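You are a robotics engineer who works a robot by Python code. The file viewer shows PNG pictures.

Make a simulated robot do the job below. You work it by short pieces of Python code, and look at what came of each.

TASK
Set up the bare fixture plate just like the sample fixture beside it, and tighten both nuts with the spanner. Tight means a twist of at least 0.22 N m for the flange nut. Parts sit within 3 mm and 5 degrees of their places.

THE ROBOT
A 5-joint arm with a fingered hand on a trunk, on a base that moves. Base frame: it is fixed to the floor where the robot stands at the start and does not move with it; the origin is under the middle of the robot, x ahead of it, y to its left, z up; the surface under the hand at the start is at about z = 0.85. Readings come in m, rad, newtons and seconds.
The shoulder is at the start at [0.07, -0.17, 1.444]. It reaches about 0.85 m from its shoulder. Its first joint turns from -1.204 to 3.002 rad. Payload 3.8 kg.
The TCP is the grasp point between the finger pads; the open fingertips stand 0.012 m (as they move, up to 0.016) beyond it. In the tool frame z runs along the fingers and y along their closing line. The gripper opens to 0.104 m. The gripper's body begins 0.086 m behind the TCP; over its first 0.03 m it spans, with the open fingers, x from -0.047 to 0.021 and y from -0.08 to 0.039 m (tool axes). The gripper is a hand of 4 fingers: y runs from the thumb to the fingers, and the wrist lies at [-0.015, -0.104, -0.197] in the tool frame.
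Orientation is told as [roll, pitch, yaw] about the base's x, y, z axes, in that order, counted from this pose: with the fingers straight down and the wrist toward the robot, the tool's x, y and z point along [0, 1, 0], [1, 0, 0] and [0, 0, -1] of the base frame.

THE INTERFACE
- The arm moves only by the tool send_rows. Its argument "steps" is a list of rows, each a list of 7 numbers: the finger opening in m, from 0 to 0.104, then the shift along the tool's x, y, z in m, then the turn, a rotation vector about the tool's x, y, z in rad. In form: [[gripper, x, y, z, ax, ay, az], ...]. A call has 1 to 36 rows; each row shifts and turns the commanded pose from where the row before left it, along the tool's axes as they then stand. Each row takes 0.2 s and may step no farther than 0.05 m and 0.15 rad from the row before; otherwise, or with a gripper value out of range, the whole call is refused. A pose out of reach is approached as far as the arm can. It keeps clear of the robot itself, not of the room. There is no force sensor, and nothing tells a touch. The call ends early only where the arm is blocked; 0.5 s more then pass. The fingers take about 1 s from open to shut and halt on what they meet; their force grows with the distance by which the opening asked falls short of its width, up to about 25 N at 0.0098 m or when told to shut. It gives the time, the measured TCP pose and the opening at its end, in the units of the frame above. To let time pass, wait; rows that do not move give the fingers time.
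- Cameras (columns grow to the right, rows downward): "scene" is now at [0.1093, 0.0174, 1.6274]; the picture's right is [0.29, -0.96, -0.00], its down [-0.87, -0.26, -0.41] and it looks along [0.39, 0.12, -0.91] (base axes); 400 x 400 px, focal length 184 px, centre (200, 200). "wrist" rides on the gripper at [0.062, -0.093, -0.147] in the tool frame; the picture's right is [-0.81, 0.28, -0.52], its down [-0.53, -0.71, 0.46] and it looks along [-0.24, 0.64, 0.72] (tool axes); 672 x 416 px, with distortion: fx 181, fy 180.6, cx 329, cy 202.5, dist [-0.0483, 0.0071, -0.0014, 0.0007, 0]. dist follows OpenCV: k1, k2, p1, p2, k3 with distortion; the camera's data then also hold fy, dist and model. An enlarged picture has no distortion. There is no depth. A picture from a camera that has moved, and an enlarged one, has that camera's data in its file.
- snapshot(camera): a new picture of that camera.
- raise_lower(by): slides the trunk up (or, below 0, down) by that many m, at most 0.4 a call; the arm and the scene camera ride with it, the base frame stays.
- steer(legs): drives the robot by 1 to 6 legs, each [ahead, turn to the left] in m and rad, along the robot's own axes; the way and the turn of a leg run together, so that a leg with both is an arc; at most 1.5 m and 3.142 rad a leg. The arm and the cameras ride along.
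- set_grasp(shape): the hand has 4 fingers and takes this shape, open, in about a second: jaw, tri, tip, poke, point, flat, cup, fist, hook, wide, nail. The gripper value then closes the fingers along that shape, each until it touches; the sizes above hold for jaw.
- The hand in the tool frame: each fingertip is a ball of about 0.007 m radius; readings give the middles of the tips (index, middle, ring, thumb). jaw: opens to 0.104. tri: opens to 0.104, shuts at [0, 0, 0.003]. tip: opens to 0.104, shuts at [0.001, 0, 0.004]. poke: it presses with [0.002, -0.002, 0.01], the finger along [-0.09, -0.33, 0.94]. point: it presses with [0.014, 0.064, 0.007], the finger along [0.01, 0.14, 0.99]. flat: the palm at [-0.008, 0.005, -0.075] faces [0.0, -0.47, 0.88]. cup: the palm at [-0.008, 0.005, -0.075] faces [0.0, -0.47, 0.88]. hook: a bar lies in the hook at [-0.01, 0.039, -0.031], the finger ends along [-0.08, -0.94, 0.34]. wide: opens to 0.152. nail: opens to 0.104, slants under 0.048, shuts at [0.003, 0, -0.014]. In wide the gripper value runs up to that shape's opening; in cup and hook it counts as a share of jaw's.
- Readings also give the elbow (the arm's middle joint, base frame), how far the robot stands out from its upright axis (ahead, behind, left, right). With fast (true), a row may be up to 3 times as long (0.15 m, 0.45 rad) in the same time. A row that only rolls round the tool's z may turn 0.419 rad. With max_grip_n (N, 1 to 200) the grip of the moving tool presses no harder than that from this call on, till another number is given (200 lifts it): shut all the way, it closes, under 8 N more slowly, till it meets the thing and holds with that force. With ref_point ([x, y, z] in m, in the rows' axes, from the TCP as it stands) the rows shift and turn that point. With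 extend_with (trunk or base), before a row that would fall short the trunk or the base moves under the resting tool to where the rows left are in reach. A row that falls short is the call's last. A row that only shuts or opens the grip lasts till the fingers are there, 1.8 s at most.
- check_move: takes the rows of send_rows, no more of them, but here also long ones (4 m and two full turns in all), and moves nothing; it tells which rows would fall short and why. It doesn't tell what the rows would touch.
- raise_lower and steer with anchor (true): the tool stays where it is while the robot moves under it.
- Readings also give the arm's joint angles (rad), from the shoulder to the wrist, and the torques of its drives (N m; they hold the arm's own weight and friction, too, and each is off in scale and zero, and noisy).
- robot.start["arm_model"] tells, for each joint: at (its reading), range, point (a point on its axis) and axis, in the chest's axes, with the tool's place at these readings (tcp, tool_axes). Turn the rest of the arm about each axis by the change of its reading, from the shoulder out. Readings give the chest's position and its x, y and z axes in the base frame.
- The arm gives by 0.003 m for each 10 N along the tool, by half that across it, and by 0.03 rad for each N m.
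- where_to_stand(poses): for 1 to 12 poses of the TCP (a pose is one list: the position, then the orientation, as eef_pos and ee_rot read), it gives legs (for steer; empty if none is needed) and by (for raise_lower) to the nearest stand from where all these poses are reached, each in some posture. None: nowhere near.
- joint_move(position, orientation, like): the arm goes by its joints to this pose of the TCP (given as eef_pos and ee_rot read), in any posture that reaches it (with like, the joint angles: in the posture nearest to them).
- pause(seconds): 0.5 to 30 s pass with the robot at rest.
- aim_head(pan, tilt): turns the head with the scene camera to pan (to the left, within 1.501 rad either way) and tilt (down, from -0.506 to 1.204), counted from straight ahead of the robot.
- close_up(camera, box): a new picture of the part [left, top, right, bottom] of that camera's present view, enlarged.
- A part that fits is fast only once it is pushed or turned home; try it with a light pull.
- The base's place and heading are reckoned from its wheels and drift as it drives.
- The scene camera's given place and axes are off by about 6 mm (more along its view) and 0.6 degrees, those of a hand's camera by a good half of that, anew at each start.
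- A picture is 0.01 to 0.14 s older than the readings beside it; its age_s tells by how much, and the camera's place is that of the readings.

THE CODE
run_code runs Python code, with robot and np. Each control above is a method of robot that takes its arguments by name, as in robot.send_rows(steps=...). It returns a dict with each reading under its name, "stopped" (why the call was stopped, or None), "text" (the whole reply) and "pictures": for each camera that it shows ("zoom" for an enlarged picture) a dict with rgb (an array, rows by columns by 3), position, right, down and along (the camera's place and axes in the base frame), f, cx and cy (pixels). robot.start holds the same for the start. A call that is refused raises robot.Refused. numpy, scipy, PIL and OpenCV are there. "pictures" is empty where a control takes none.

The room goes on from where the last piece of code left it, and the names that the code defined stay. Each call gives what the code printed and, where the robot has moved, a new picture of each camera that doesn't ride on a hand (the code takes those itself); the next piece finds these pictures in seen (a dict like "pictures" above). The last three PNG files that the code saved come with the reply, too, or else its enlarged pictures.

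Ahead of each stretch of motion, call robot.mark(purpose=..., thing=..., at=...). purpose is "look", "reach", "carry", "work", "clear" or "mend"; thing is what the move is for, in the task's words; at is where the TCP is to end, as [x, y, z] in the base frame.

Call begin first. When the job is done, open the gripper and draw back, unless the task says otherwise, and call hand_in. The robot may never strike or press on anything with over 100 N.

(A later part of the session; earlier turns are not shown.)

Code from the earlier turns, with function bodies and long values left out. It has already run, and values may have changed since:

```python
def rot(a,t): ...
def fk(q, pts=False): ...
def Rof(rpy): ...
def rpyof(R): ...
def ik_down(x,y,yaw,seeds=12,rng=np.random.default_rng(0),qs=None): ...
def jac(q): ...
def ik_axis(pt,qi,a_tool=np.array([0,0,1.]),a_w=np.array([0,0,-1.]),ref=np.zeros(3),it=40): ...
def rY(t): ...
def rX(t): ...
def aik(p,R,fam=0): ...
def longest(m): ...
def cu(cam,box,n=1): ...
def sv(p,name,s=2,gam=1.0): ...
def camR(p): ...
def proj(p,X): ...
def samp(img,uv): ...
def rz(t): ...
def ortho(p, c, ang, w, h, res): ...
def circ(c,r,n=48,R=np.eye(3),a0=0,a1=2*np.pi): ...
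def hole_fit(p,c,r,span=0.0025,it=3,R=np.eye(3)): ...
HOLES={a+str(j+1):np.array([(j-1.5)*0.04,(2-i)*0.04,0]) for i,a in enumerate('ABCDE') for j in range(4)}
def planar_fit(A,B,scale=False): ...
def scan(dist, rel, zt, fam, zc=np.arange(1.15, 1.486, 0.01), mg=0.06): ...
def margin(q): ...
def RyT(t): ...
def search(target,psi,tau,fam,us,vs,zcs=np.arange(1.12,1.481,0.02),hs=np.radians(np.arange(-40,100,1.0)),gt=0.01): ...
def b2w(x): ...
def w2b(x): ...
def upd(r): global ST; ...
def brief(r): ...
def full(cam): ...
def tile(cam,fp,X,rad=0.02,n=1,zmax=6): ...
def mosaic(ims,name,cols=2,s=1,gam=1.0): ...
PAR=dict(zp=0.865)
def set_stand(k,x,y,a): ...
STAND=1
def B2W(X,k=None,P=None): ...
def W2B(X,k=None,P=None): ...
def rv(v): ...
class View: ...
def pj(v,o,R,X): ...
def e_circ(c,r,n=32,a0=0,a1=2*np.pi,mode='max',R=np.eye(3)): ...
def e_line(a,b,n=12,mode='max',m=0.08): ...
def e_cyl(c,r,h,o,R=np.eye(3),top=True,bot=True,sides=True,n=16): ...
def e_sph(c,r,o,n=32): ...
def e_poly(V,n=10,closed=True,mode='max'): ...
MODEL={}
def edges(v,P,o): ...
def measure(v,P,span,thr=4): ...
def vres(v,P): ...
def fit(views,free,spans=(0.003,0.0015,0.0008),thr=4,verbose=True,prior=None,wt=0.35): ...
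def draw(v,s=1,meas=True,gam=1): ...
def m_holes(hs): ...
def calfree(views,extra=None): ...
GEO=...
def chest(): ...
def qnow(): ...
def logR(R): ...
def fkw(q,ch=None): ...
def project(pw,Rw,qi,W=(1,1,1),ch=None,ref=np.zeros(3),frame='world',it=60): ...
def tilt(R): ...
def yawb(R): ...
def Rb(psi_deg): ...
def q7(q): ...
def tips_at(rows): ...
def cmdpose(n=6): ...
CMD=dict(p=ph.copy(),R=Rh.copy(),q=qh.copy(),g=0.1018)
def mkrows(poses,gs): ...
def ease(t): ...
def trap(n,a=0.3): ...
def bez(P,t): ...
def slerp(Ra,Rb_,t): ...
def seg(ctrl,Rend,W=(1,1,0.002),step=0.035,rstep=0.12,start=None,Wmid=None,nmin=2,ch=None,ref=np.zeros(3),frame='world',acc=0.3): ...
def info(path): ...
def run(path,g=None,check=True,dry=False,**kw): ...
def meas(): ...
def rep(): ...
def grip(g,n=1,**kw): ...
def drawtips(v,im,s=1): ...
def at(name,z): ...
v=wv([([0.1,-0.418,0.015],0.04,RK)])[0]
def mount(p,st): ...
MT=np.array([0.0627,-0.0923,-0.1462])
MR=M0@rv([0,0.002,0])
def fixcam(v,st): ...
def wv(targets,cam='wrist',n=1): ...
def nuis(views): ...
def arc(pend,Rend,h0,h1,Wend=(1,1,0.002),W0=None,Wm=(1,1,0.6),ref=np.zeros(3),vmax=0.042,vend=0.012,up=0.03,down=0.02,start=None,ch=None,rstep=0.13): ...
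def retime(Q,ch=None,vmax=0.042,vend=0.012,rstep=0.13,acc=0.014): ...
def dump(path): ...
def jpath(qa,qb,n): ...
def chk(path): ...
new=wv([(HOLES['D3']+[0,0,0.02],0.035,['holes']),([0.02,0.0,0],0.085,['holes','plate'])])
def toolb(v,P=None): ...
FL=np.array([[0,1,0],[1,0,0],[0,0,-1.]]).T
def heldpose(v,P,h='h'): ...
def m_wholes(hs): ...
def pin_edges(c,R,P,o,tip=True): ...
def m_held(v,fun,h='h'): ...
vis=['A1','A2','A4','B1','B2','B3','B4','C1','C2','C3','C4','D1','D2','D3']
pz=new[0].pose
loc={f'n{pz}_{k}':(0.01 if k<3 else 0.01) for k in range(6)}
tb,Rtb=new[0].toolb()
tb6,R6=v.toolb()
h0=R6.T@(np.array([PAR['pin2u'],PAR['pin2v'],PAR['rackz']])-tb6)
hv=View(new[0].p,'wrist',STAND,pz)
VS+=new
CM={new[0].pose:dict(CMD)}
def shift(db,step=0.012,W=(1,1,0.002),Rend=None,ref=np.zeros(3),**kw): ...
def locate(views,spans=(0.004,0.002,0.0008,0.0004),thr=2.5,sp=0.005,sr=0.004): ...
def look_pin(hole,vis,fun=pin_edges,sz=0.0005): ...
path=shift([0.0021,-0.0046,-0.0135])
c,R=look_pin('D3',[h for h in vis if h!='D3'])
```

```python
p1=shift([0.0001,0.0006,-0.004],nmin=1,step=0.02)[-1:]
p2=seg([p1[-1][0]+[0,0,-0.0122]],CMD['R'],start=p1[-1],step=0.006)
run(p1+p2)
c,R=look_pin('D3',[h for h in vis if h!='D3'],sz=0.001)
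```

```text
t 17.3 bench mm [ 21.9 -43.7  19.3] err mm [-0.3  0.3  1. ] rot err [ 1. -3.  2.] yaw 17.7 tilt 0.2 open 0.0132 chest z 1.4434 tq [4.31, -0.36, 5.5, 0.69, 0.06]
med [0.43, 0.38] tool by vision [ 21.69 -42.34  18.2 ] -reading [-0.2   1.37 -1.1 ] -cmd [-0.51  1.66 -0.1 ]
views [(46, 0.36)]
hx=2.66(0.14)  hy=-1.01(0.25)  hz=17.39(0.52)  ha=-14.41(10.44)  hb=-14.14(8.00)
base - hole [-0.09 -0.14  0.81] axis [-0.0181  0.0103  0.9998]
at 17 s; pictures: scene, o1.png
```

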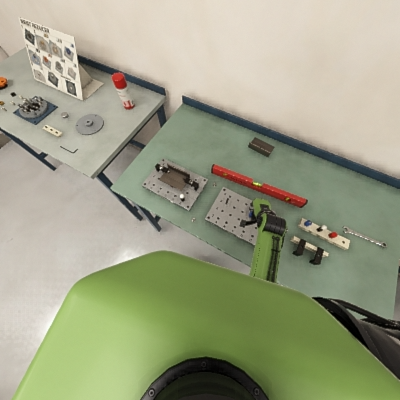

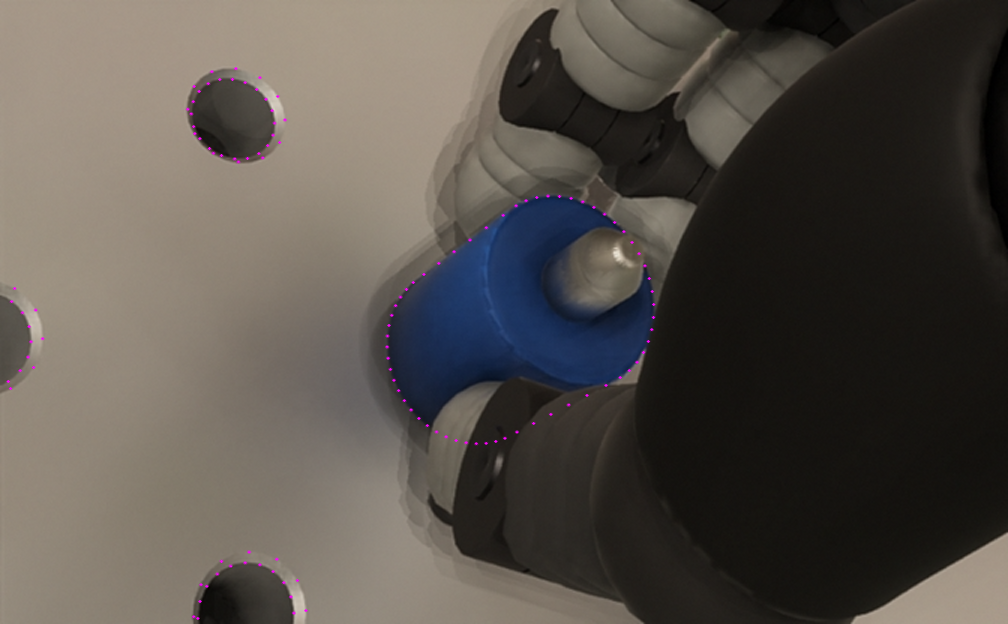

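```python
def fixcam(v,st):
    v.st=st
    if v.cam=='wrist':
        p_,R_=np.array(st['eef_pos']),Rof(st['ee_rot'])
        R2=camR(v.p)@MR.T;Rm=slerp(R_,R2,0.5);p2=np.array(v.p['position'])-Rm@MT
        v.tp=(p_+p2)/2;v.o=v.tp+Rm@MT;v.R=Rm@MR
    return v
for x in VS:
    if x.cam=='wrist':fixcam(x,x.st)
def nuis(views):
    d={}
    for v in views:
        for k in range(6): d[f'n{v.pose}_{k}']=((0.0008 if k<3 else 0.0015) if v.cam=='wrist' else (0.0005 if k<3 else 0.001))
    return d
def recal(views=None,extra=None,spans=(0.002,0.001,0.0006)):
    views=views or VS
    f,pr=calfree(views,GEO if extra is None else extra);sd=fit(views,f,spans,prior=pr,thr=3)
    print({p_:[round(PAR[f'n{p_}_{k}']*1e3,1) for k in range(6)] for p_ in sorted(set(x.pose for x in views))})
recal(spans=(0.003,0.002,0.001,0.0006))
for x in VS:
    if x.cam=='wrist': print(x.pose,'vision-reading',((x.toolb()[0]-W2B(x.st['eef_pos'],x.stand))*1e3).round(1),((x.toolb()[0]-W2B(CM[x.pose]['p'],x.stand))*1e3).round(1) if x.pose in CM else '')
tb6,R6=v.toolb();print('pin in tool at grasp',R6.T@(np.array([PAR['pin2u'],PAR['pin2v'],PAR['rackz']])-tb6)*1e3)
```

```text
views [(352, 0.51), (212, 0.54), (194, 0.56), (347, 0.7), (174, 0.64), (182, 0.72), (61, 1.21), (148, 0.5), (152, 0.53), (114, 0.53), (122, 0.69), (93, 0.73), (109, 0.55), (88, 0.98), (116, 0.51), (369, 0.42), (68, 0.49), (328, 0.4), (59, 0.47), (327, 0.38)]
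scene0=-0.40(1.12)  scene1=-3.30(1.71)  scene2=0.83(2.08)  scene3=1.01(1.47)  scene4=-0.80(1.50)  scene5=1.28(2.00)  wrist0=1.16(1.30)  wrist1=-2.30(1.21)  wrist2=1.65(1.64)  wrist3=6.58(1.35)  wrist4=-3.89(1.17)  wrist5=0.02(1.54)  sx0=308.52(1.48)  sy0=142.26(0.90)  sa0=360.33(2.23)  sx1=310.09(0.82)  sy1=143.97(0.56)  sa1=363.37(2.09)  zp=866.11(2.25)  rh=5.50(0.02)  pl=130.16(0.08)  pw=90.19(0.07)  rackz=-0.01(0.26)  pinr=10.80(0.02)  pinh=24.42(0.09)  ballr=9.43(0.02)  ballh=39.30(0.12)  pin1u=100.32(0.14)  pin1v=-262.09(0.15)  pin2u=100.25(0.20)  pin2v=-418.08(0.27)  redu=100.26(0.18)  redv=-366.08(0.22)  ballu=100.36(0.16)  ballv=-314.15(0.18)  racku=100.28(0.17)  rackv=-340.03(0.20)  racka=-0.10(0.65)  rackl=99.84(0.09)  rackw=19.97(0.03)
{'s0': [0.1, 0.1, 0.2, -0.3, -0.1, 0.1], 's1': [-0.1, -0.1, -0.2, 0.3, 0.1, -0.1], 'w0': [-0.3, 0.0, 0.1, 0.3, 0.5, -0.0], 'w1': [0.6, 0.9, 0.5, -1.0, 0.1, -0.4], 'w10': [-0.2, -0.3, 0.5, 0.0, -1.4, -0.6], 'w3': [-0.2, 0.0, -0.1, -0.4, -0.3, 1.0], 'w5': [0.5, -0.0, 0.3, 1.2, 0.3, -0.9], 'w6': [0.3, -0.6, -1.0, 0.5, 0.6, -0.2], 'w8': [-0.8, -0.1, -0.4, 0.3, -0.4, 0.7], 'w9': [0.1, -0.1, 0.1, 0.0, 0.0, 0.4]}
w0 vision-reading [-0.5 -0.   0.1] 
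w1 vision-reading [-0.  -1.4 -1.4] 
w1 vision-reading [-0.  -1.4 -1.4] 
w1 vision-reading [-0.  -1.4 -1.4] 
w3 vision-reading [ 0.4  0.6 -0.4] 
w3 vision-reading [ 0.4  0.6 -0.4] 
w5 vision-reading [ 0.2 -1.4  0.8] 
w5 vision-reading [ 0.2 -1.4  0.8] 
w6 vision-reading [-0.1  0.5  1.4] 
w8 vision-reading [-1.9  0.6 -0.2] [-0.8  0.8  0.8]
w8 vision-reading [-1.9  0.6 -0.2] [-0.8  0.8  0.8]
w9 vision-reading [-0.2 -0.5 -0.5] [-1.2  0.2 -0.7]
w9 vision-reading [-0.2 -0.5 -0.5] [-1.2  0.2 -0.7]
w10 vision-reading [-0.2 -0.3 -0.1] [-0.5  0.   0.8]
w10 vision-reading [-0.2 -0.3 -0.1] [-0.5  0.   0.8]
pin in tool at grasp [ 2.2515  0.805  22.3101]
at 17 s; pictures: none, as the robot has not moved
```

```python
def basepose():
    c,Rc=chest();return W2B(c),np.degrees(np.arctan2(Rc[1,0],Rc[0,0])-PAR[f'sa{STAND}'])
def chest_at(u,v,hd,zc): 
    c=B2W([u,v,0]);c[2]=zc;return c,rz(np.radians(hd)+PAR[f'sa{STAND}'])
b,hd=basepose();print(b,hd)
for hd2,zc in ((20,1.443),(22,1.443),(21,1.475)):
    ch=chest_at(b[0],b[1],hd2,zc);print('heading',hd2,zc)
    for n,t in dict(red=(0.1,-0.366),ball=(0.1,-0.314),pin1=(0.1,-0.262),B3=(0.02,0.04),C2=(-0.02,0),E1=(-0.06,-0.08)).items():
        s=n
        for z in (0.0215,0.05):
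            p_=ch[1].T@(B2W([*t,z])-ch[0]);q,ok=ik_axis(p_,[0,0.05,1.5,-0.8,0]);s+='  %s %s yaw %d'%(q.round(2),ok,yawb(fkw(q,ch)[1]))
        print(s)
```

```text
[-0.4236 -0.0176  0.5773] 12.442972872168307
heading 20 1.443
red  [-0.14  0.65  1.47 -1.19  1.44] True yaw -54  [-0.07  0.65  1.51 -1.45  1.61] True yaw -70
ball  [-0.19  0.6   1.57 -1.06  1.19] True yaw -35  [-0.18  0.63  1.66 -1.24  1.29] True yaw -42
pin1  [-0.19  0.53  1.63 -1.01  0.97] True yaw -23  [-0.19  0.56  1.73 -1.14  1.05] True yaw -27
B3  [-0.14 -0.13  1.75 -0.97 -0.21] True yaw 28  [-0.14 -0.14  1.85 -1.07 -0.23] True yaw 29
C2  [-0.3  -0.09  1.88 -0.94 -0.14] True yaw 24  [-0.3  -0.09  1.98 -1.04 -0.15] True yaw 25
E1  [-0.5   0.09  2.01 -0.87  0.13] True yaw 16  [-0.51  0.1   2.12 -0.96  0.15] True yaw 16
heading 22 1.443
red  [-0.12  0.65  1.44 -1.31  1.61] True yaw -65  [ 0.11  0.6   1.32 -1.77  1.97] False yaw -101
ball  [-0.22  0.63  1.57 -1.09  1.29] True yaw -38  [-0.2   0.65  1.66 -1.3   1.41] True yaw -48
pin1  [-0.22  0.57  1.64 -1.02  1.05] True yaw -24  [-0.22  0.6   1.74 -1.16  1.14] True yaw -29
B3  [-0.16 -0.1   1.76 -0.97 -0.16] True yaw 28  [-0.16 -0.1   1.86 -1.07 -0.17] True yaw 28
C2  [-0.31 -0.05  1.9  -0.94 -0.08] True yaw 24  [-0.32 -0.06  2.   -1.04 -0.09] True yaw 25
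E1  [-0.52  0.13  2.02 -0.86  0.18] True yaw 17  [-0.53  0.14  2.12 -0.95  0.2 ] True yaw 16
heading 21 1.475
red  [-0.17  0.64  1.36 -0.98  1.34] True yaw -45  [-0.14  0.65  1.45 -1.21  1.49] True yaw -57
ball  [-0.2   0.58  1.45 -0.9   1.12] True yaw -30  [-0.21  0.62  1.56 -1.06  1.22] True yaw -36
pin1  [-0.19  0.51  1.5  -0.87  0.93] True yaw -19  [-0.2   0.54  1.62 -1.    1.  ] True yaw -23
B3  [-0.14 -0.1   1.63 -0.85 -0.17] True yaw 28  [-0.15 -0.11  1.74 -0.95 -0.18] True yaw 28
C2  [-0.29 -0.06  1.77 -0.83 -0.1 ] True yaw 24  [-0.31 -0.07  1.88 -0.93 -0.11] True yaw 24
E1  [-0.49  0.1   1.89 -0.76  0.14] True yaw 17  [-0.51  0.11  2.   -0.85  0.16] True yaw 16
at 17 s; pictures: none, as the robot has not moved
```

```python
for qa in ([-0.32,-0.04,1.9,-0.94,-0.06],[-0.33,-0.05,2.1,-1.1,-0.07],[-0.17,-0.09,1.8,-1,-0.15],[-0.53,0.15,2.05,-0.9,0.2]):
    print(qa,chk(jpath(CMD['q'],np.array(qa),10)))
robot.mark(purpose='clear',thing='blue locating pin',at=(CMD['p']+[0,0,0.04]).round(3).tolist())
grip(0.042)
REF=np.array([0.0,0.0005,0])
path=arc(at('red',0.0215),Rb(-39),0.10,0.11,ref=REF,down=0.035);info(path);dump(path)
```

```text
[-0.32, -0.04, 1.9, -0.94, -0.06] (None, '')
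[-0.33, -0.05, 2.1, -1.1, -0.07] (None, '')
[-0.17, -0.09, 1.8, -1, -0.15] (None, '')
[-0.53, 0.15, 2.05, -0.9, 0.2] (None, '')
t 18.9 bench mm [ 21.6 -42.3  21.5] err mm [0.2 0.2 0.8] rot err [ 1. -3.  2.] yaw 17.7 tilt 0.2 open 0.0418 chest z 1.4434 tq [3.59, -0.99, 5.27, 0.62, 0.07]
tips [[8.6, 27.9, 3.8], [-9.3, 27.7, 4.2], [-25.2, -6.8, -55.6], [-0.6, -29.6, 2.7]]
rows 15 margin 0.32 maxtilt 1.8 end [ 0.0999 -0.3658  0.0215] yaw -39.9 tilt 0.0 q [-0.05  0.55  1.45 -1.03  1.05]
[ 21.4 -42.6  30.5] yaw 18 tilt 0.0 [-0.17 -0.08  1.81 -0.99 -0.13]
[ 22.  -44.9  47.9] yaw 18 tilt 0.0 [-0.17 -0.08  1.87 -1.06 -0.13]
[ 25.  -57.5  69.3] yaw 16 tilt 0.0 [-0.17 -0.05  1.94 -1.13 -0.08]
[ 31.7 -84.9  86.5] yaw 11 tilt 0.1 [-0.16  0.03  2.   -1.19  0.05]
[  40.6 -121.9   97.9] yaw 4 tilt 0.2 [-0.16  0.13  2.03 -1.23  0.21]
[  49.7 -159.5  104.1] yaw -3 tilt 0.4 [-0.16  0.24  2.03 -1.26  0.38]
[  58.5 -195.6  106.8] yaw -10 tilt 0.6 [-0.15  0.33  2.01 -1.28  0.55]
[  67.1 -231.1  106.9] yaw -18 tilt 0.9 [-0.15  0.42  1.98 -1.29  0.7 ]
[  76.  -267.4  104.2] yaw -25 tilt 1.3 [-0.14  0.49  1.92 -1.3   0.84]
[  85.3 -305.5   97. ] yaw -32 tilt 1.8 [-0.12  0.55  1.84 -1.28  0.96]
[  93.3 -338.4   83.5] yaw -38 tilt 1.7 [-0.09  0.58  1.73 -1.26  1.05]
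[  96.9 -353.4   71. ] yaw -44 tilt 0.3 [-0.06  0.58  1.65 -1.26  1.12]
[  99.5 -363.9   48.8] yaw -44 tilt 0.0 [-0.05  0.57  1.55 -1.17  1.11]
[  99.9 -365.7   31.3] yaw -41 tilt 0.0 [-0.05  0.56  1.49 -1.08  1.07]
[  99.9 -365.8   21.5] yaw -40 tilt 0.0 [-0.05  0.55  1.45 -1.03  1.05]
at 19 s; pictures: scene
```

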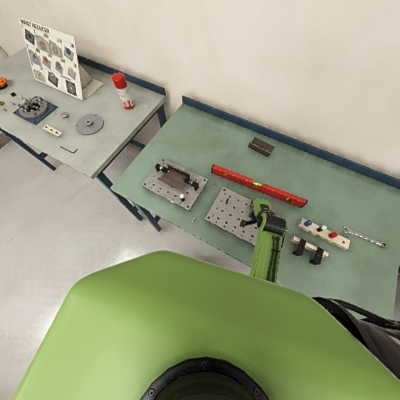

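```python
path=arc(at('red',0.0215),Rb(-39),0.12,0.13,ref=REF,down=0.035);info(path)
robot.mark(purpose='reach',thing='red rest',at=path[-1][0].round(3).tolist())
run(path)
def look_rack(name,objs,fun=None):
    new=wv([([PAR[name+'u'],PAR[name+'v'],0.015],0.04,objs),([0.1,PAR[name+'v']+0.05,0.01],0.06,objs)]);locate(new)
    tb,Rt=new[0].toolb();h0=Rt.T@(np.array([PAR[name+'u'],PAR[name+'v'],PAR['rackz']])-tb);print('part in tool',h0*1e3)
    PAR.update(hx=h0[0],hy=h0[1],hz=h0[2],ha=0,hb=0,hc=0);sv(drawtips(new[0],draw(new[0],1.5),1.5),'o1.png',1);return new
new=look_rack('red',['red','ball','pin1','rack']);VS+=new
```

```text
rows 15 margin 0.32 maxtilt 2.7 end [ 0.0999 -0.3658  0.0215] yaw -39.9 tilt 0.0 q [-0.05  0.55  1.45 -1.03  1.05]
t 22.5 bench mm [  99.3 -365.7   20.2] err mm [-0.6  0.  -1.3] rot err [-1.  1. -1.] yaw -39.9 tilt 0.1 open 0.0419 chest z 1.4434 tq [5.43, 8.83, 4.45, 0.28, 0.07]
med [0.74, 0.68] tool by vision [  99.66 -367.02   21.6 ] -reading [ 0.36 -1.28  1.41] -cmd [-0.22 -1.26  0.1 ]
part in tool [ 1.0877 -0.0996 21.6094]
at 22 s; pictures: scene, o1.png
```

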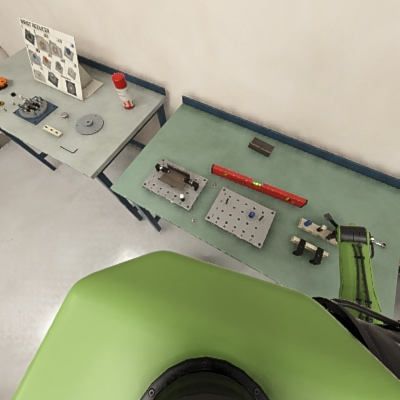

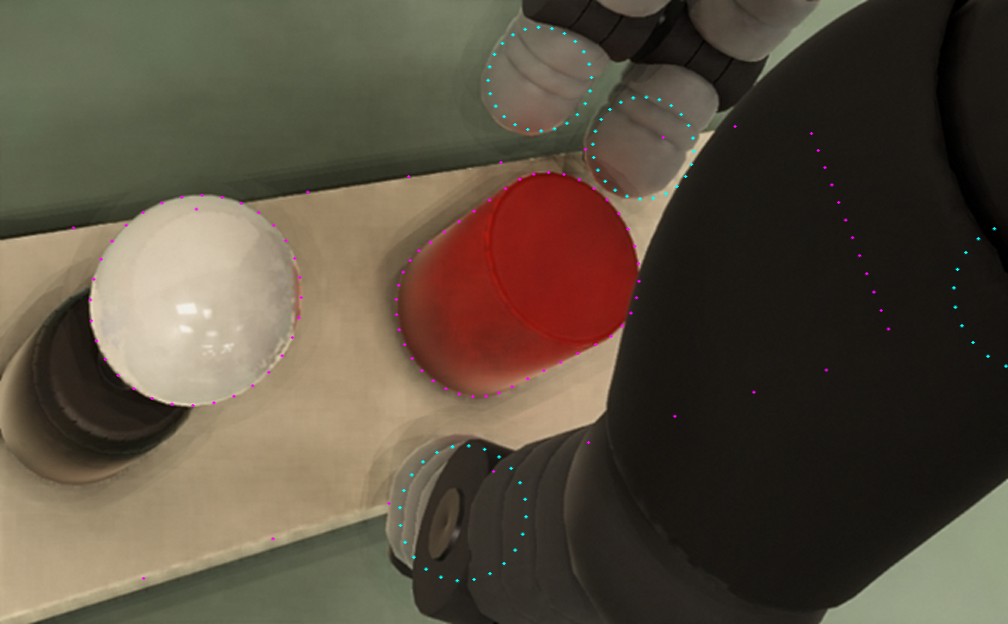

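```python
grip(0.0,max_grip_n=12)
def steer(legs):
    global STAND
    c0,R0_=chest();r=upd(robot.steer(legs=legs))
    if r['stopped']: print('STOPPED',r['text'])
    k=STAND+1;set_stand(k,PAR[f'sx{STAND}'],PAR[f'sy{STAND}'],PAR[f'sa{STAND}']);STAND=k
    sync(True);print('base',basepose());rep();return r
def sync(verbose=False):
    P_,R_,e=cmdpose();q=project(P_,R_,qnow());pk,Rk=fkw(q)
    if verbose: print('cmd vs model',(logR(Rk@R_.T)*1e3).round(1),'q diff',(q-qnow()).round(3),'fit',round(e*1e3,2))
    CMD.update(p=P_,R=R_,q=q)
b,hd=basepose();dth=np.radians(23-hd)
mid=b+rz(-dth)@(HOLES['C2']-b);mid[2]=0.10
robot.mark(purpose='carry',thing='red rest',at=B2W(HOLES['C2']+[0,0,0.0215]).round(3).tolist())
path=arc(B2W(mid),Rb(15),0.14,0.02,down=0.0);info(path);dump(path[-6:])
run(path)
steer([[0.0,float(dth)]])
```

```text
t 24.2 bench mm [  99.3 -365.7   20.5] err mm [-0.6  0.  -1. ] rot err [-1.  1. -1.] yaw -39.9 tilt 0.1 open 0.0127 chest z 1.4434 tq [5.19, 8.45, 4.15, 0.34, 0.05]
tips [[9.3, 12.8, 4.6], [-9.4, 12.7, 4.2], [-25.2, -7.4, -60.0], [0.2, -16.2, 2.7]]
rows 14 margin 0.31 maxtilt 3.7 end [-0.0236 -0.0742  0.1   ] yaw 14.7 tilt 0.0 q [-0.31 -0.04  2.17 -1.21 -0.07]
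[  22.3 -182.7  125.2] yaw -5 tilt 2.0 [-0.25  0.32  2.17 -1.31  0.47]
[   7.3 -147.1  122.2] yaw 2 tilt 1.5 [-0.26  0.21  2.2  -1.3   0.3 ]
[  -5.5 -116.9  118. ] yaw 8 tilt 0.9 [-0.28  0.11  2.21 -1.28  0.14]
[-15.2 -94.1 113.2] yaw 11 tilt 0.1 [-0.29  0.03  2.2  -1.27  0.04]
[-21.6 -78.9 107.5] yaw 14 tilt 0.0 [-0.3  -0.03  2.19 -1.24 -0.04]
[-23.6 -74.2 100. ] yaw 15 tilt 0.0 [-0.31 -0.04  2.17 -1.21 -0.07]
t 27.5 bench mm [-24.3 -75.  100.4] err mm [-0.8 -0.8  0.4] rot err [ 2.  5. -4.] yaw 14.5 tilt 0.3 open 0.0121 chest z 1.4434 tq [1.35, -0.7, 5.43, 0.64, 0.01]
cmd vs model [0.1 0.1 0.1] q diff [-0.002 -0.001  0.002 -0.    -0.001] fit 0.66
base (array([-0.4236, -0.018 ,  0.5773]), np.float64(23.11884748586504))
t 28.7 bench mm [-19.5   0.7 100. ] err mm [ 0.8  0.  -0.4] rot err [-0.  1.  1.] yaw 25.6 tilt 0.2 open 0.0121 chest z 1.4434 tq [1.43, -0.37, 5.53, 0.63, 0.09]
at 29 s; pictures: scene
```

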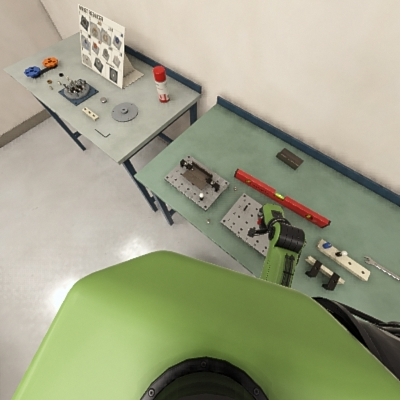

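```python
def standfit(views,spans=(0.006,0.003,0.001,0.0006),sp=0.02):
    k=STAND;f={f'sx{k}':sp,f'sy{k}':sp,f'sa{k}':sp};n=nuis(views);old=np.array([PAR[x] for x in f])
    fit(views,{**f,**n},spans,prior={x:0 for x in n},thr=3,verbose=False)
    print('stand change',((np.array([PAR[x] for x in f])-old)*1e3).round(1),'med',[round(float(np.median(np.abs(vres(x,PAR)))),2) for x in views],{p_:[round(PAR[f'n{p_}_{j}']*1e3,1) for j in range(6)] for p_ in sorted(set(x.pose for x in views))})
visC=['A1','A2','A4','B1','B2','B3','B4','C1','C3']
sv_=wv([([0,0.02,0],0.125,[m_holes(['A1','A2','A4','B1','B2','B3','B4','C1']),'plate']),([0.1,-0.3,0.01],0.08,['ball','pin1','rack'])],'scene')
wv_=wv([(HOLES['C2']+[0,0.03,0],0.085,[m_wholes(visC)]),(HOLES['C2']+[0,0,0.09],0.03,[])])
standfit(sv_+wv_[:1]);VS+=sv_+wv_[:1]
hv=wv_[1];hv.objs=[m_held(hv,pin_edges)]
fit([hv],dict(hx=.002,hy=.002,hz=.0005,ha=.02,hb=.02),(0.002,0.001,0.0005))
mosaic([draw(x) for x in sv_+wv_],'o1.png',2)
c,R=heldpose(hv,PAR);print(c*1e3,R[:,2])
```

```text
stand change [ 0.4 -0.2 -0. ] med [0.65, 0.56, 0.47] {'s12': [-0.0, -0.1, -0.2, 0.2, 0.4, -0.4], 'w13': [0.4, -0.3, -0.4, -0.1, 0.0, 0.3]}
views [(43, 0.52)]
hx=1.26(0.12)  hy=-0.69(0.22)  hz=21.38(0.40)  ha=2.25(10.17)  hb=-4.08(7.45)
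[-21.9255   1.155   78.849 ] [0.0034 0.0058 1.    ]
at 29 s; pictures: o1.png
```

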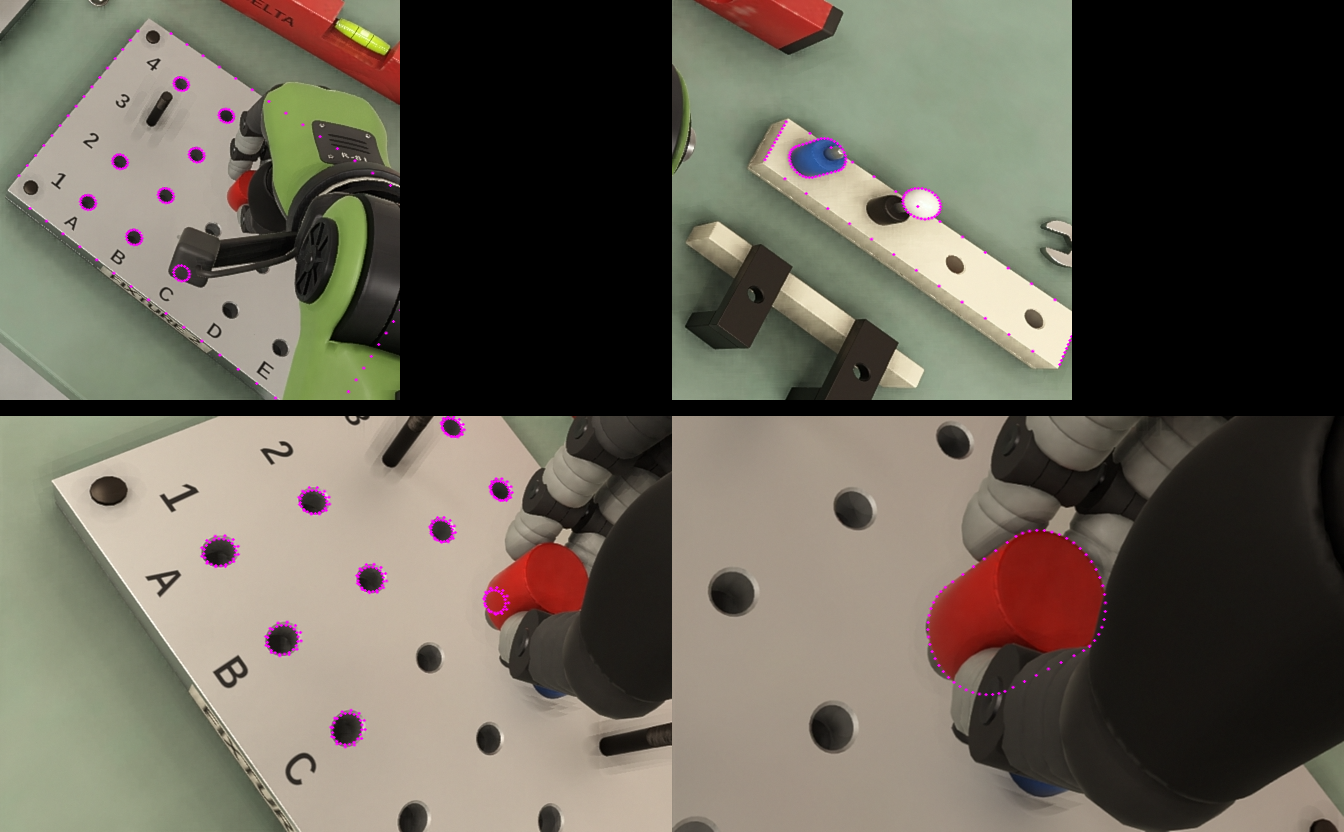

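```python
def href(h='h'): return np.array([PAR[h+'x'],PAR[h+'y'],PAR[h+'z']])
path=seg([B2W(HOLES['C2']+[0,0,0.05]),B2W(HOLES['C2']+[0,0,0.017])],CMD['R'],ref=href(),step=0.025);info(path);run(path)
visC=['A1','A2','A4','B1','B2','B3','B4','C1','C3']
c,R=look_pin('C2',visC)
def insert(c,R,hole,extra=0.0012):
    tipp=c-0.006*R[:,2];d=HOLES[hole]-tipp
    p1=shift([d[0],d[1],-0.004],nmin=1,step=0.02)[-1:]
    p2=seg([p1[-1][0]+[0,0,-(c[2]-0.004+extra)]],CMD['R'],start=p1[-1],step=0.006);run(p1+p2)
```

```text
rows 4 margin 0.36 maxtilt 0.2 end [-0.0188 -0.0008  0.0384] yaw 24.8 tilt 0.2 q [-0.32 -0.03  1.96 -1.   -0.05]
t 29.9 bench mm [-19.1  -2.4  38.2] err mm [-0.3 -1.6 -0.2] rot err [-1. -2.  2.] yaw 24.9 tilt 0.2 open 0.0122 chest z 1.4434 tq [1.37, 0.14, 5.66, 0.64, 0.11]
med [0.53, 0.52] tool by vision [-18.83  -1.73  37.77] -reading [ 0.26  0.67 -0.42] -cmd [-0.05 -0.91 -0.61]
views [(43, 0.31)]
hx=1.16(0.12)  hy=-0.47(0.21)  hz=21.49(0.39)  ha=-7.29(9.47)  hb=-9.15(7.01)
base - hole [ 0.2  -0.91 16.28] axis [-0.0079  0.0073  0.9999]
at 30 s; pictures: scene, o1.png
```

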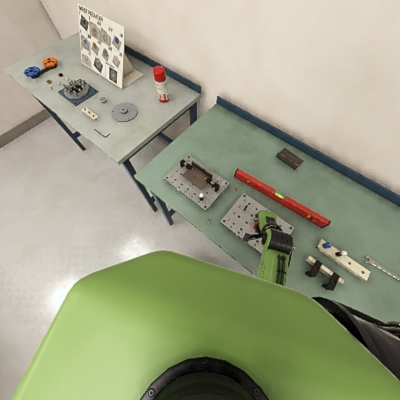

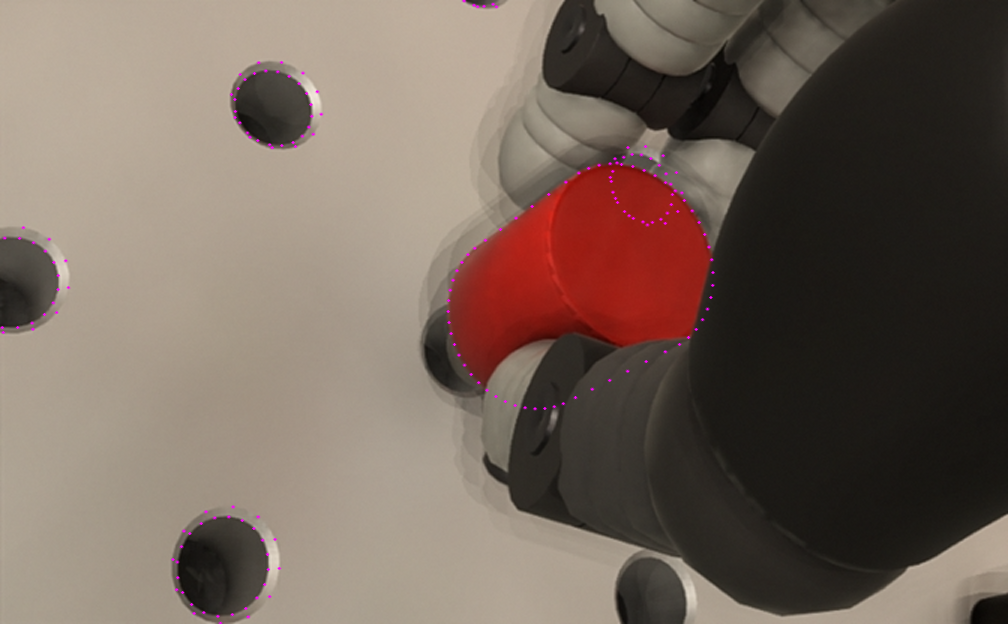

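```python
insert(c,R,'C2')
c,R=look_pin('C2',visC[:-1],sz=0.001)
```

```text
t 31.0 bench mm [-18.9   0.1  21.5] err mm [ 0.1 -0.1  0.6] rot err [ 0. -3.  2.] yaw 24.9 tilt 0.2 open 0.0108 chest z 1.4434 tq [1.71, 0.25, 4.28, 0.57, 0.1]
med [0.43, 0.5] tool by vision [-18.73  -0.85  21.72] -reading [ 0.16 -0.94  0.24] -cmd [ 0.3  -0.99  0.82]
views [(39, 0.24)]
hx=1.22(0.17)  hy=-0.53(0.29)  hz=21.76(0.61)  ha=-14.25(11.69)  hb=-2.36(8.33)
base - hole [ 0.23  0.02 -0.04] axis [-0.0119 -0.0034  0.9999]
at 31 s; pictures: scene, o1.png
```

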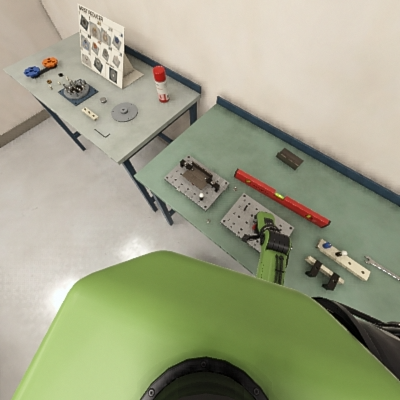

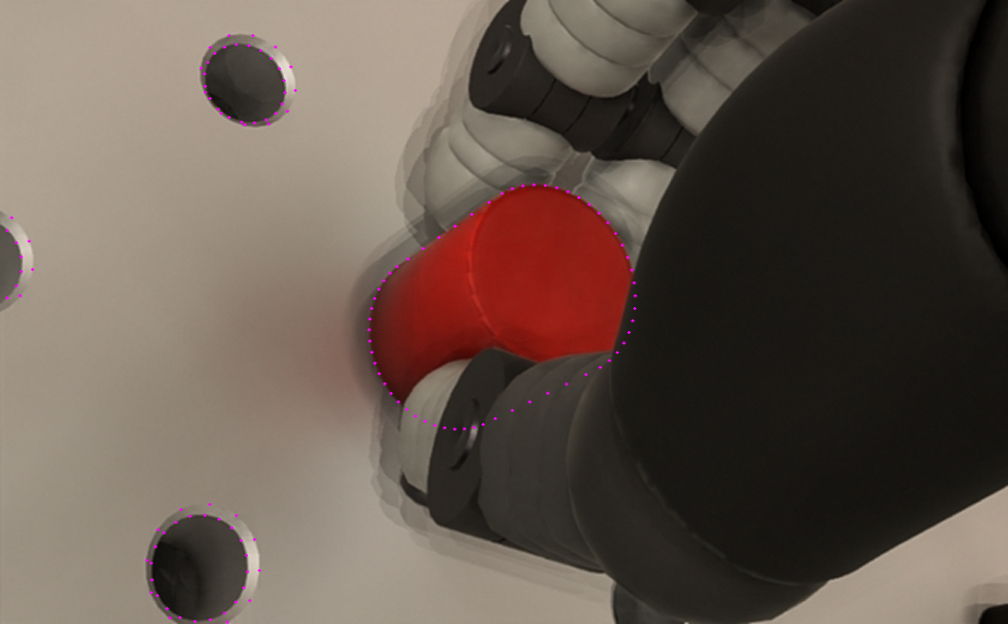

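```python
MODEL['post']=lambda P,o:e_cyl([P['ballu'],P['ballv'],P['rackz']],P['postr'],P['posth'],o)
pv=[View(x.p,x.cam,x.stand,x.pose,['post']) for x in (VS[2],VS[4],VS[5],VS[12],sv_[1])]
for a,x in zip(pv,(VS[2],VS[4],VS[5],VS[12],sv_[1])): a.o,a.R=x.o,x.R
fit(pv,dict(postr=.002,posth=.005),(0.003,0.0015,0.0007));mosaic([draw(x,gam=0.6) for x in pv],'o2.png',2)
robot.mark(purpose='clear',thing='red rest',at=(CMD['p']+[0,0,0.04]).round(3).tolist())
grip(0.042)
path=arc(at('ball',0.0165),Rb(-40),0.12,0.15,ref=REF,down=0.045);info(path);dump(path)
```

```text
views [(39, 0.74), (40, 0.22), (41, 0.45), (25, 2.09), (44, 0.66)]
postr=8.71(0.03)  posth=15.56(0.19)
t 32.4 bench mm [-18.1  -0.2  20.9] err mm [ 1.  -0.4 -0. ] rot err [-1. -2.  2.] yaw 24.9 tilt 0.2 open 0.0433 chest z 1.4434 tq [1.54, -0.09, 5.4, 0.64, 0.06]
tips [[8.1, 28.2, 4.6], [-8.5, 28.0, 4.1], [-24.9, -7.3, -56.2], [-0.2, -28.8, 2.8]]
rows 19 margin 0.29 maxtilt 4.2 end [ 0.1    -0.3138  0.0165] yaw -39.1 tilt 0.0 q [-0.24  0.64  1.56 -1.08  1.32]
[-19.    0.1  31. ] yaw 25 tilt 0.2 [-0.32 -0.03  1.93 -0.97 -0.05]
[-18.5  -1.3  49. ] yaw 25 tilt 0.2 [-0.32 -0.03  2.   -1.04 -0.05]
[-15.2  -9.9  73.4] yaw 23 tilt 0.2 [-0.32 -0.    2.08 -1.12 -0.  ]
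[ -6.4 -33.2  96.6] yaw 18 tilt 0.5 [-0.32  0.08  2.16 -1.21  0.14]
[  6.7 -67.8 113.2] yaw 11 tilt 0.2 [-0.32  0.21  2.21 -1.27  0.34]
[  19.7 -102.3  122.5] yaw 4 tilt 0.2 [-0.32  0.33  2.22 -1.31  0.54]
[  32.2 -135.2  127.6] yaw -3 tilt 0.6 [-0.33  0.45  2.22 -1.34  0.72]
[  44.4 -167.5  129.5] yaw -11 tilt 1.2 [-0.34  0.54  2.19 -1.36  0.9 ]
[  56.8 -200.1  128.6] yaw -18 tilt 2.1 [-0.34  0.63  2.15 -1.37  1.06]
[  69.9 -234.6  123.5] yaw -25 tilt 3.2 [-0.35  0.7   2.08 -1.37  1.21]
[  83.7 -271.   110.9] yaw -32 tilt 4.2 [-0.34  0.75  1.98 -1.34  1.32]
[  93.1 -295.7   91.9] yaw -39 tilt 3.6 [-0.31  0.74  1.86 -1.33  1.39]
[  95.8 -302.7   81.9] yaw -46 tilt 2.3 [-0.25  0.71  1.8  -1.38  1.45]
[  97.2 -306.2   75. ] yaw -53 tilt 0.9 [-0.2   0.68  1.75 -1.44  1.51]
[  99.1 -311.1   58.7] yaw -55 tilt 0.0 [-0.19  0.66  1.68 -1.41  1.52]
[  99.8 -313.1   43.4] yaw -49 tilt 0.0 [-0.21  0.66  1.64 -1.28  1.45]
[ 100.  -313.7   31.3] yaw -44 tilt 0.0 [-0.23  0.65  1.61 -1.19  1.39]
[ 100.  -313.8   22.1] yaw -41 tilt 0.0 [-0.23  0.65  1.58 -1.12  1.35]
[ 100.  -313.8   16.5] yaw -39 tilt 0.0 [-0.24  0.64  1.56 -1.08  1.32]
at 32 s; pictures: scene, o2.png
```

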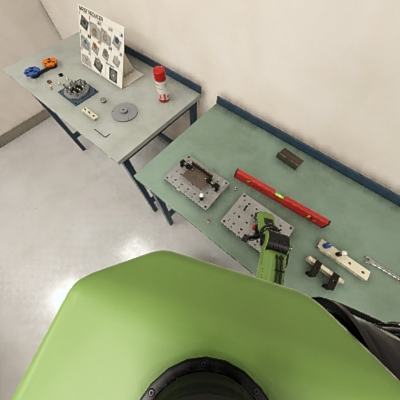

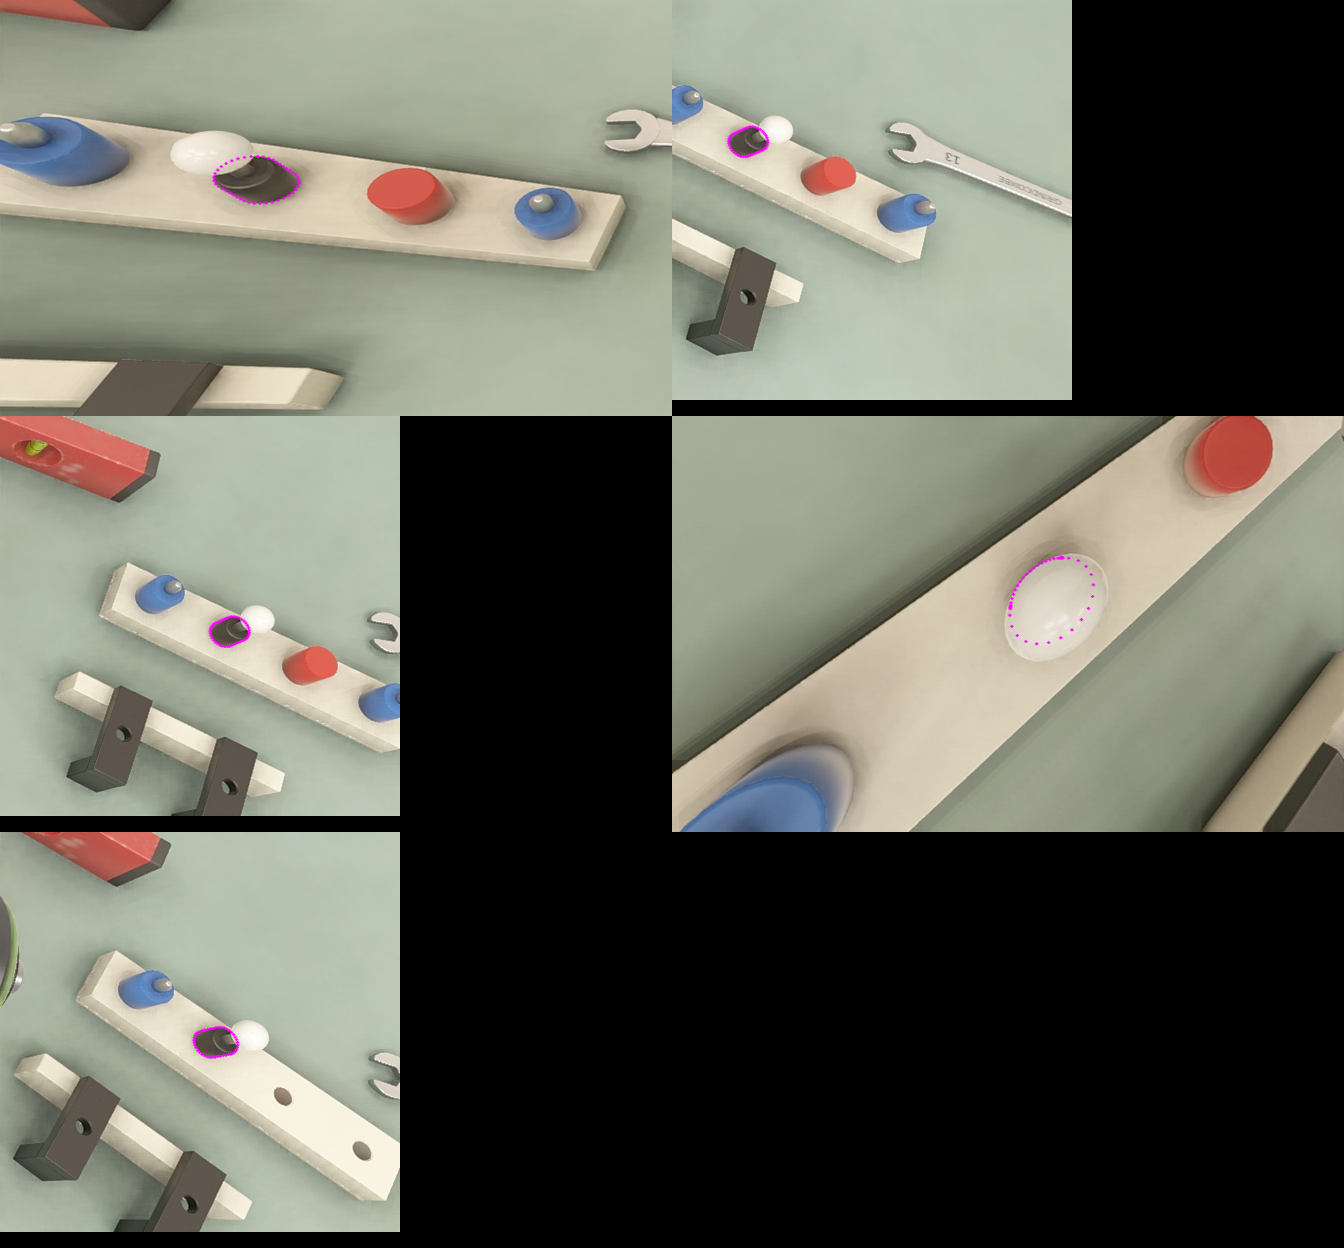

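```python
path=arc(at('ball',0.015),Rb(-40),0.12,0.16,ref=REF,down=0.005,Wm=(1,1,1.5));info(path);dump(path[-7:])
robot.mark(purpose='reach',thing='ball-topped post',at=path[-1][0].round(3).tolist())
run(path)
new=look_rack('ball',['ball','post','pin1','rack']);VS+=new
```

```text
rows 16 margin 0.28 maxtilt 5.8 end [ 0.1    -0.3138  0.015 ] yaw -38.6 tilt 0.0 q [-0.24  0.64  1.55 -1.07  1.31]
[  74.3 -246.4  124.6] yaw -21 tilt 5.3 [-0.4   0.76  2.08 -1.28  1.22]
[  87.4 -280.8  108.8] yaw -28 tilt 5.8 [-0.39  0.8   1.96 -1.24  1.32]
[  96.6 -305.1   79.7] yaw -33 tilt 4.7 [-0.35  0.76  1.82 -1.18  1.35]
[  99.6 -312.8   47.9] yaw -37 tilt 2.3 [-0.29  0.7   1.68 -1.14  1.34]
[  99.9 -313.7   32.5] yaw -41 tilt 0.6 [-0.25  0.66  1.62 -1.15  1.36]
[ 100.  -313.8   20.6] yaw -40 tilt 0.0 [-0.24  0.65  1.57 -1.11  1.34]
[ 100.  -313.8   15. ] yaw -39 tilt 0.0 [-0.24  0.64  1.55 -1.07  1.31]
t 36.1 bench mm [  99.6 -313.8   15.2] err mm [-0.4  0.   0.2] rot err [ 0.  1. -3.] yaw -38.8 tilt 0.1 open 0.0437 chest z 1.4434 tq [2.3, 9.72, 3.13, 0.29, 0.03]
med [0.67, 0.54] tool by vision [  99.59 -316.     15.3 ] -reading [ 0.01 -2.19  0.11] -cmd [-0.39 -2.16  0.3 ]
part in tool [ 1.9086 -0.5424 15.3127]
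at 36 s; pictures: scene, o1.png
```

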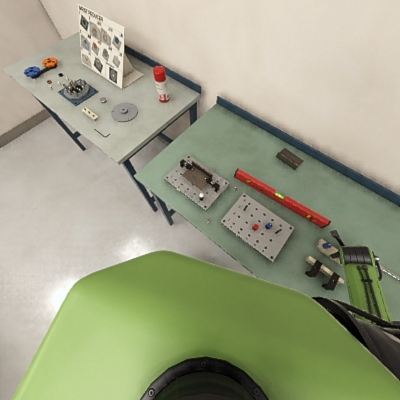

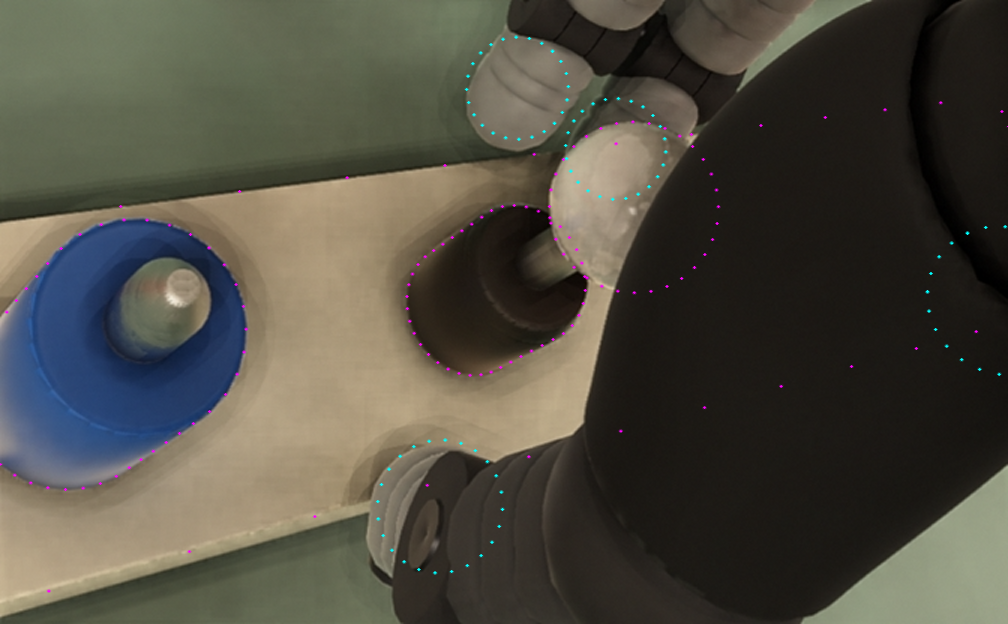

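```python
grip(0.0,max_grip_n=12)
def post_edges(c,R,P,o): return e_cyl(c,P['postr'],P['posth'],o,R,n=24,top=False)+[e_sph(c+P['ballh']*R[:,2],P['ballr'],o,48)]
path=arc(B2W(HOLES['E1']+[0,0,0.019]),Rb(17),0.13,0.11,ref=href(),up=0.015,Wm=(1,1,1.0));info(path);dump(path)
robot.mark(purpose='carry',thing='ball-topped post',at=B2W(HOLES['E1']+[0,0,0.015]).round(3).tolist())
run(path,dry=True)
```

```text
t 37.4 bench mm [  99.8 -313.9   15.2] err mm [-0.2 -0.   0.2] rot err [ 0.  1. -3.] yaw -38.8 tilt 0.1 open 0.0252 chest z 1.4434 tq [2.38, 9.65, 3.48, 0.17, 0.07]
tips [[8.7, 15.4, 3.5], [-8.6, 13.7, 3.7], [-25.4, -7.7, -54.9], [0.1, -25.0, 3.3]]
rows 15 margin 0.22 maxtilt 4.4 end [-0.0589 -0.0817  0.0343] yaw 17.2 tilt 0.0 q [-0.54  0.16  2.07 -0.89  0.23]
[  99.9 -313.8   20.6] yaw -40 tilt 0.0 [-0.24  0.65  1.57 -1.11  1.34]
[  99.7 -313.7   29.6] yaw -43 tilt 0.0 [-0.23  0.65  1.6  -1.17  1.38]
[  99.1 -312.6   43.9] yaw -44 tilt 0.8 [-0.24  0.67  1.66 -1.22  1.4 ]
[  97.6 -310.4   56.4] yaw -38 tilt 2.4 [-0.29  0.71  1.72 -1.19  1.36]
[  87.3 -295.7   86.8] yaw -32 tilt 4.4 [-0.37  0.77  1.88 -1.22  1.35]
[  67.8 -267.5  107.8] yaw -26 tilt 4.4 [-0.44  0.79  2.02 -1.25  1.32]
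[  46.3 -236.1  118.3] yaw -19 tilt 3.5 [-0.48  0.76  2.13 -1.25  1.23]
[  25.4 -205.4  122.5] yaw -12 tilt 2.4 [-0.5   0.7   2.21 -1.25  1.09]
[   4.5 -174.8  122.4] yaw -5 tilt 1.4 [-0.51  0.61  2.26 -1.23  0.93]
[ -17.  -143.2  117.4] yaw 3 tilt 0.6 [-0.52  0.49  2.29 -1.2   0.73]
[ -38.1 -112.1  105.1] yaw 9 tilt 0.2 [-0.53  0.34  2.29 -1.15  0.51]
[-52.6 -90.9  84.7] yaw 14 tilt 0.3 [-0.54  0.23  2.24 -1.07  0.35]
[-58.  -83.   61.5] yaw 16 tilt 0.0 [-0.55  0.18  2.16 -0.98  0.26]
[-58.9 -81.7  44.1] yaw 17 tilt 0.0 [-0.54  0.17  2.1  -0.92  0.24]
[-58.9 -81.7  34.3] yaw 17 tilt 0.0 [-0.54  0.16  2.07 -0.89  0.23]
in reach
at 38 s; pictures: scene
```

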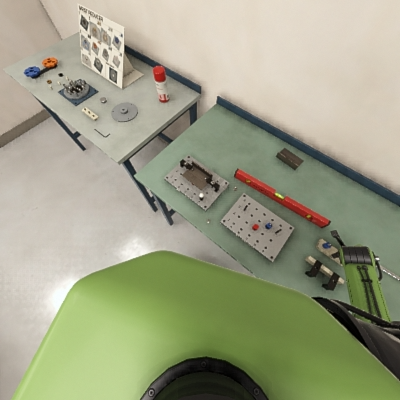

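```python
r=robot.check_move(steps=[[0,0,0,0,0,0,0]]);print(r['text'])
new=look_rack('ball',['ball','post','pin1','rack'])
s2=wv([([0.1,-0.314,0.03],0.04,[])],'scene')[0];sv(s2.p,'o2.png',2,0.7)
sv(new[0].p,'o3.png',1.5,0.5)
```

```text
every row is in reach
fingertips at the last pose, as now bent (base frame): [[0.527, -0.109, 0.877], [0.52, -0.125, 0.878], [0.501, -0.135, 0.939], [0.499, -0.109, 0.879]]
med [1.02, 0.87] tool by vision [ 101.06 -316.4    16.49] -reading [ 1.29 -2.52  1.3 ] -cmd [ 1.08 -2.56  1.49]
part in tool [ 1.4835 -1.9902 16.4815]
at 38 s; pictures: scene, o1.png, o2.png, o3.png
```

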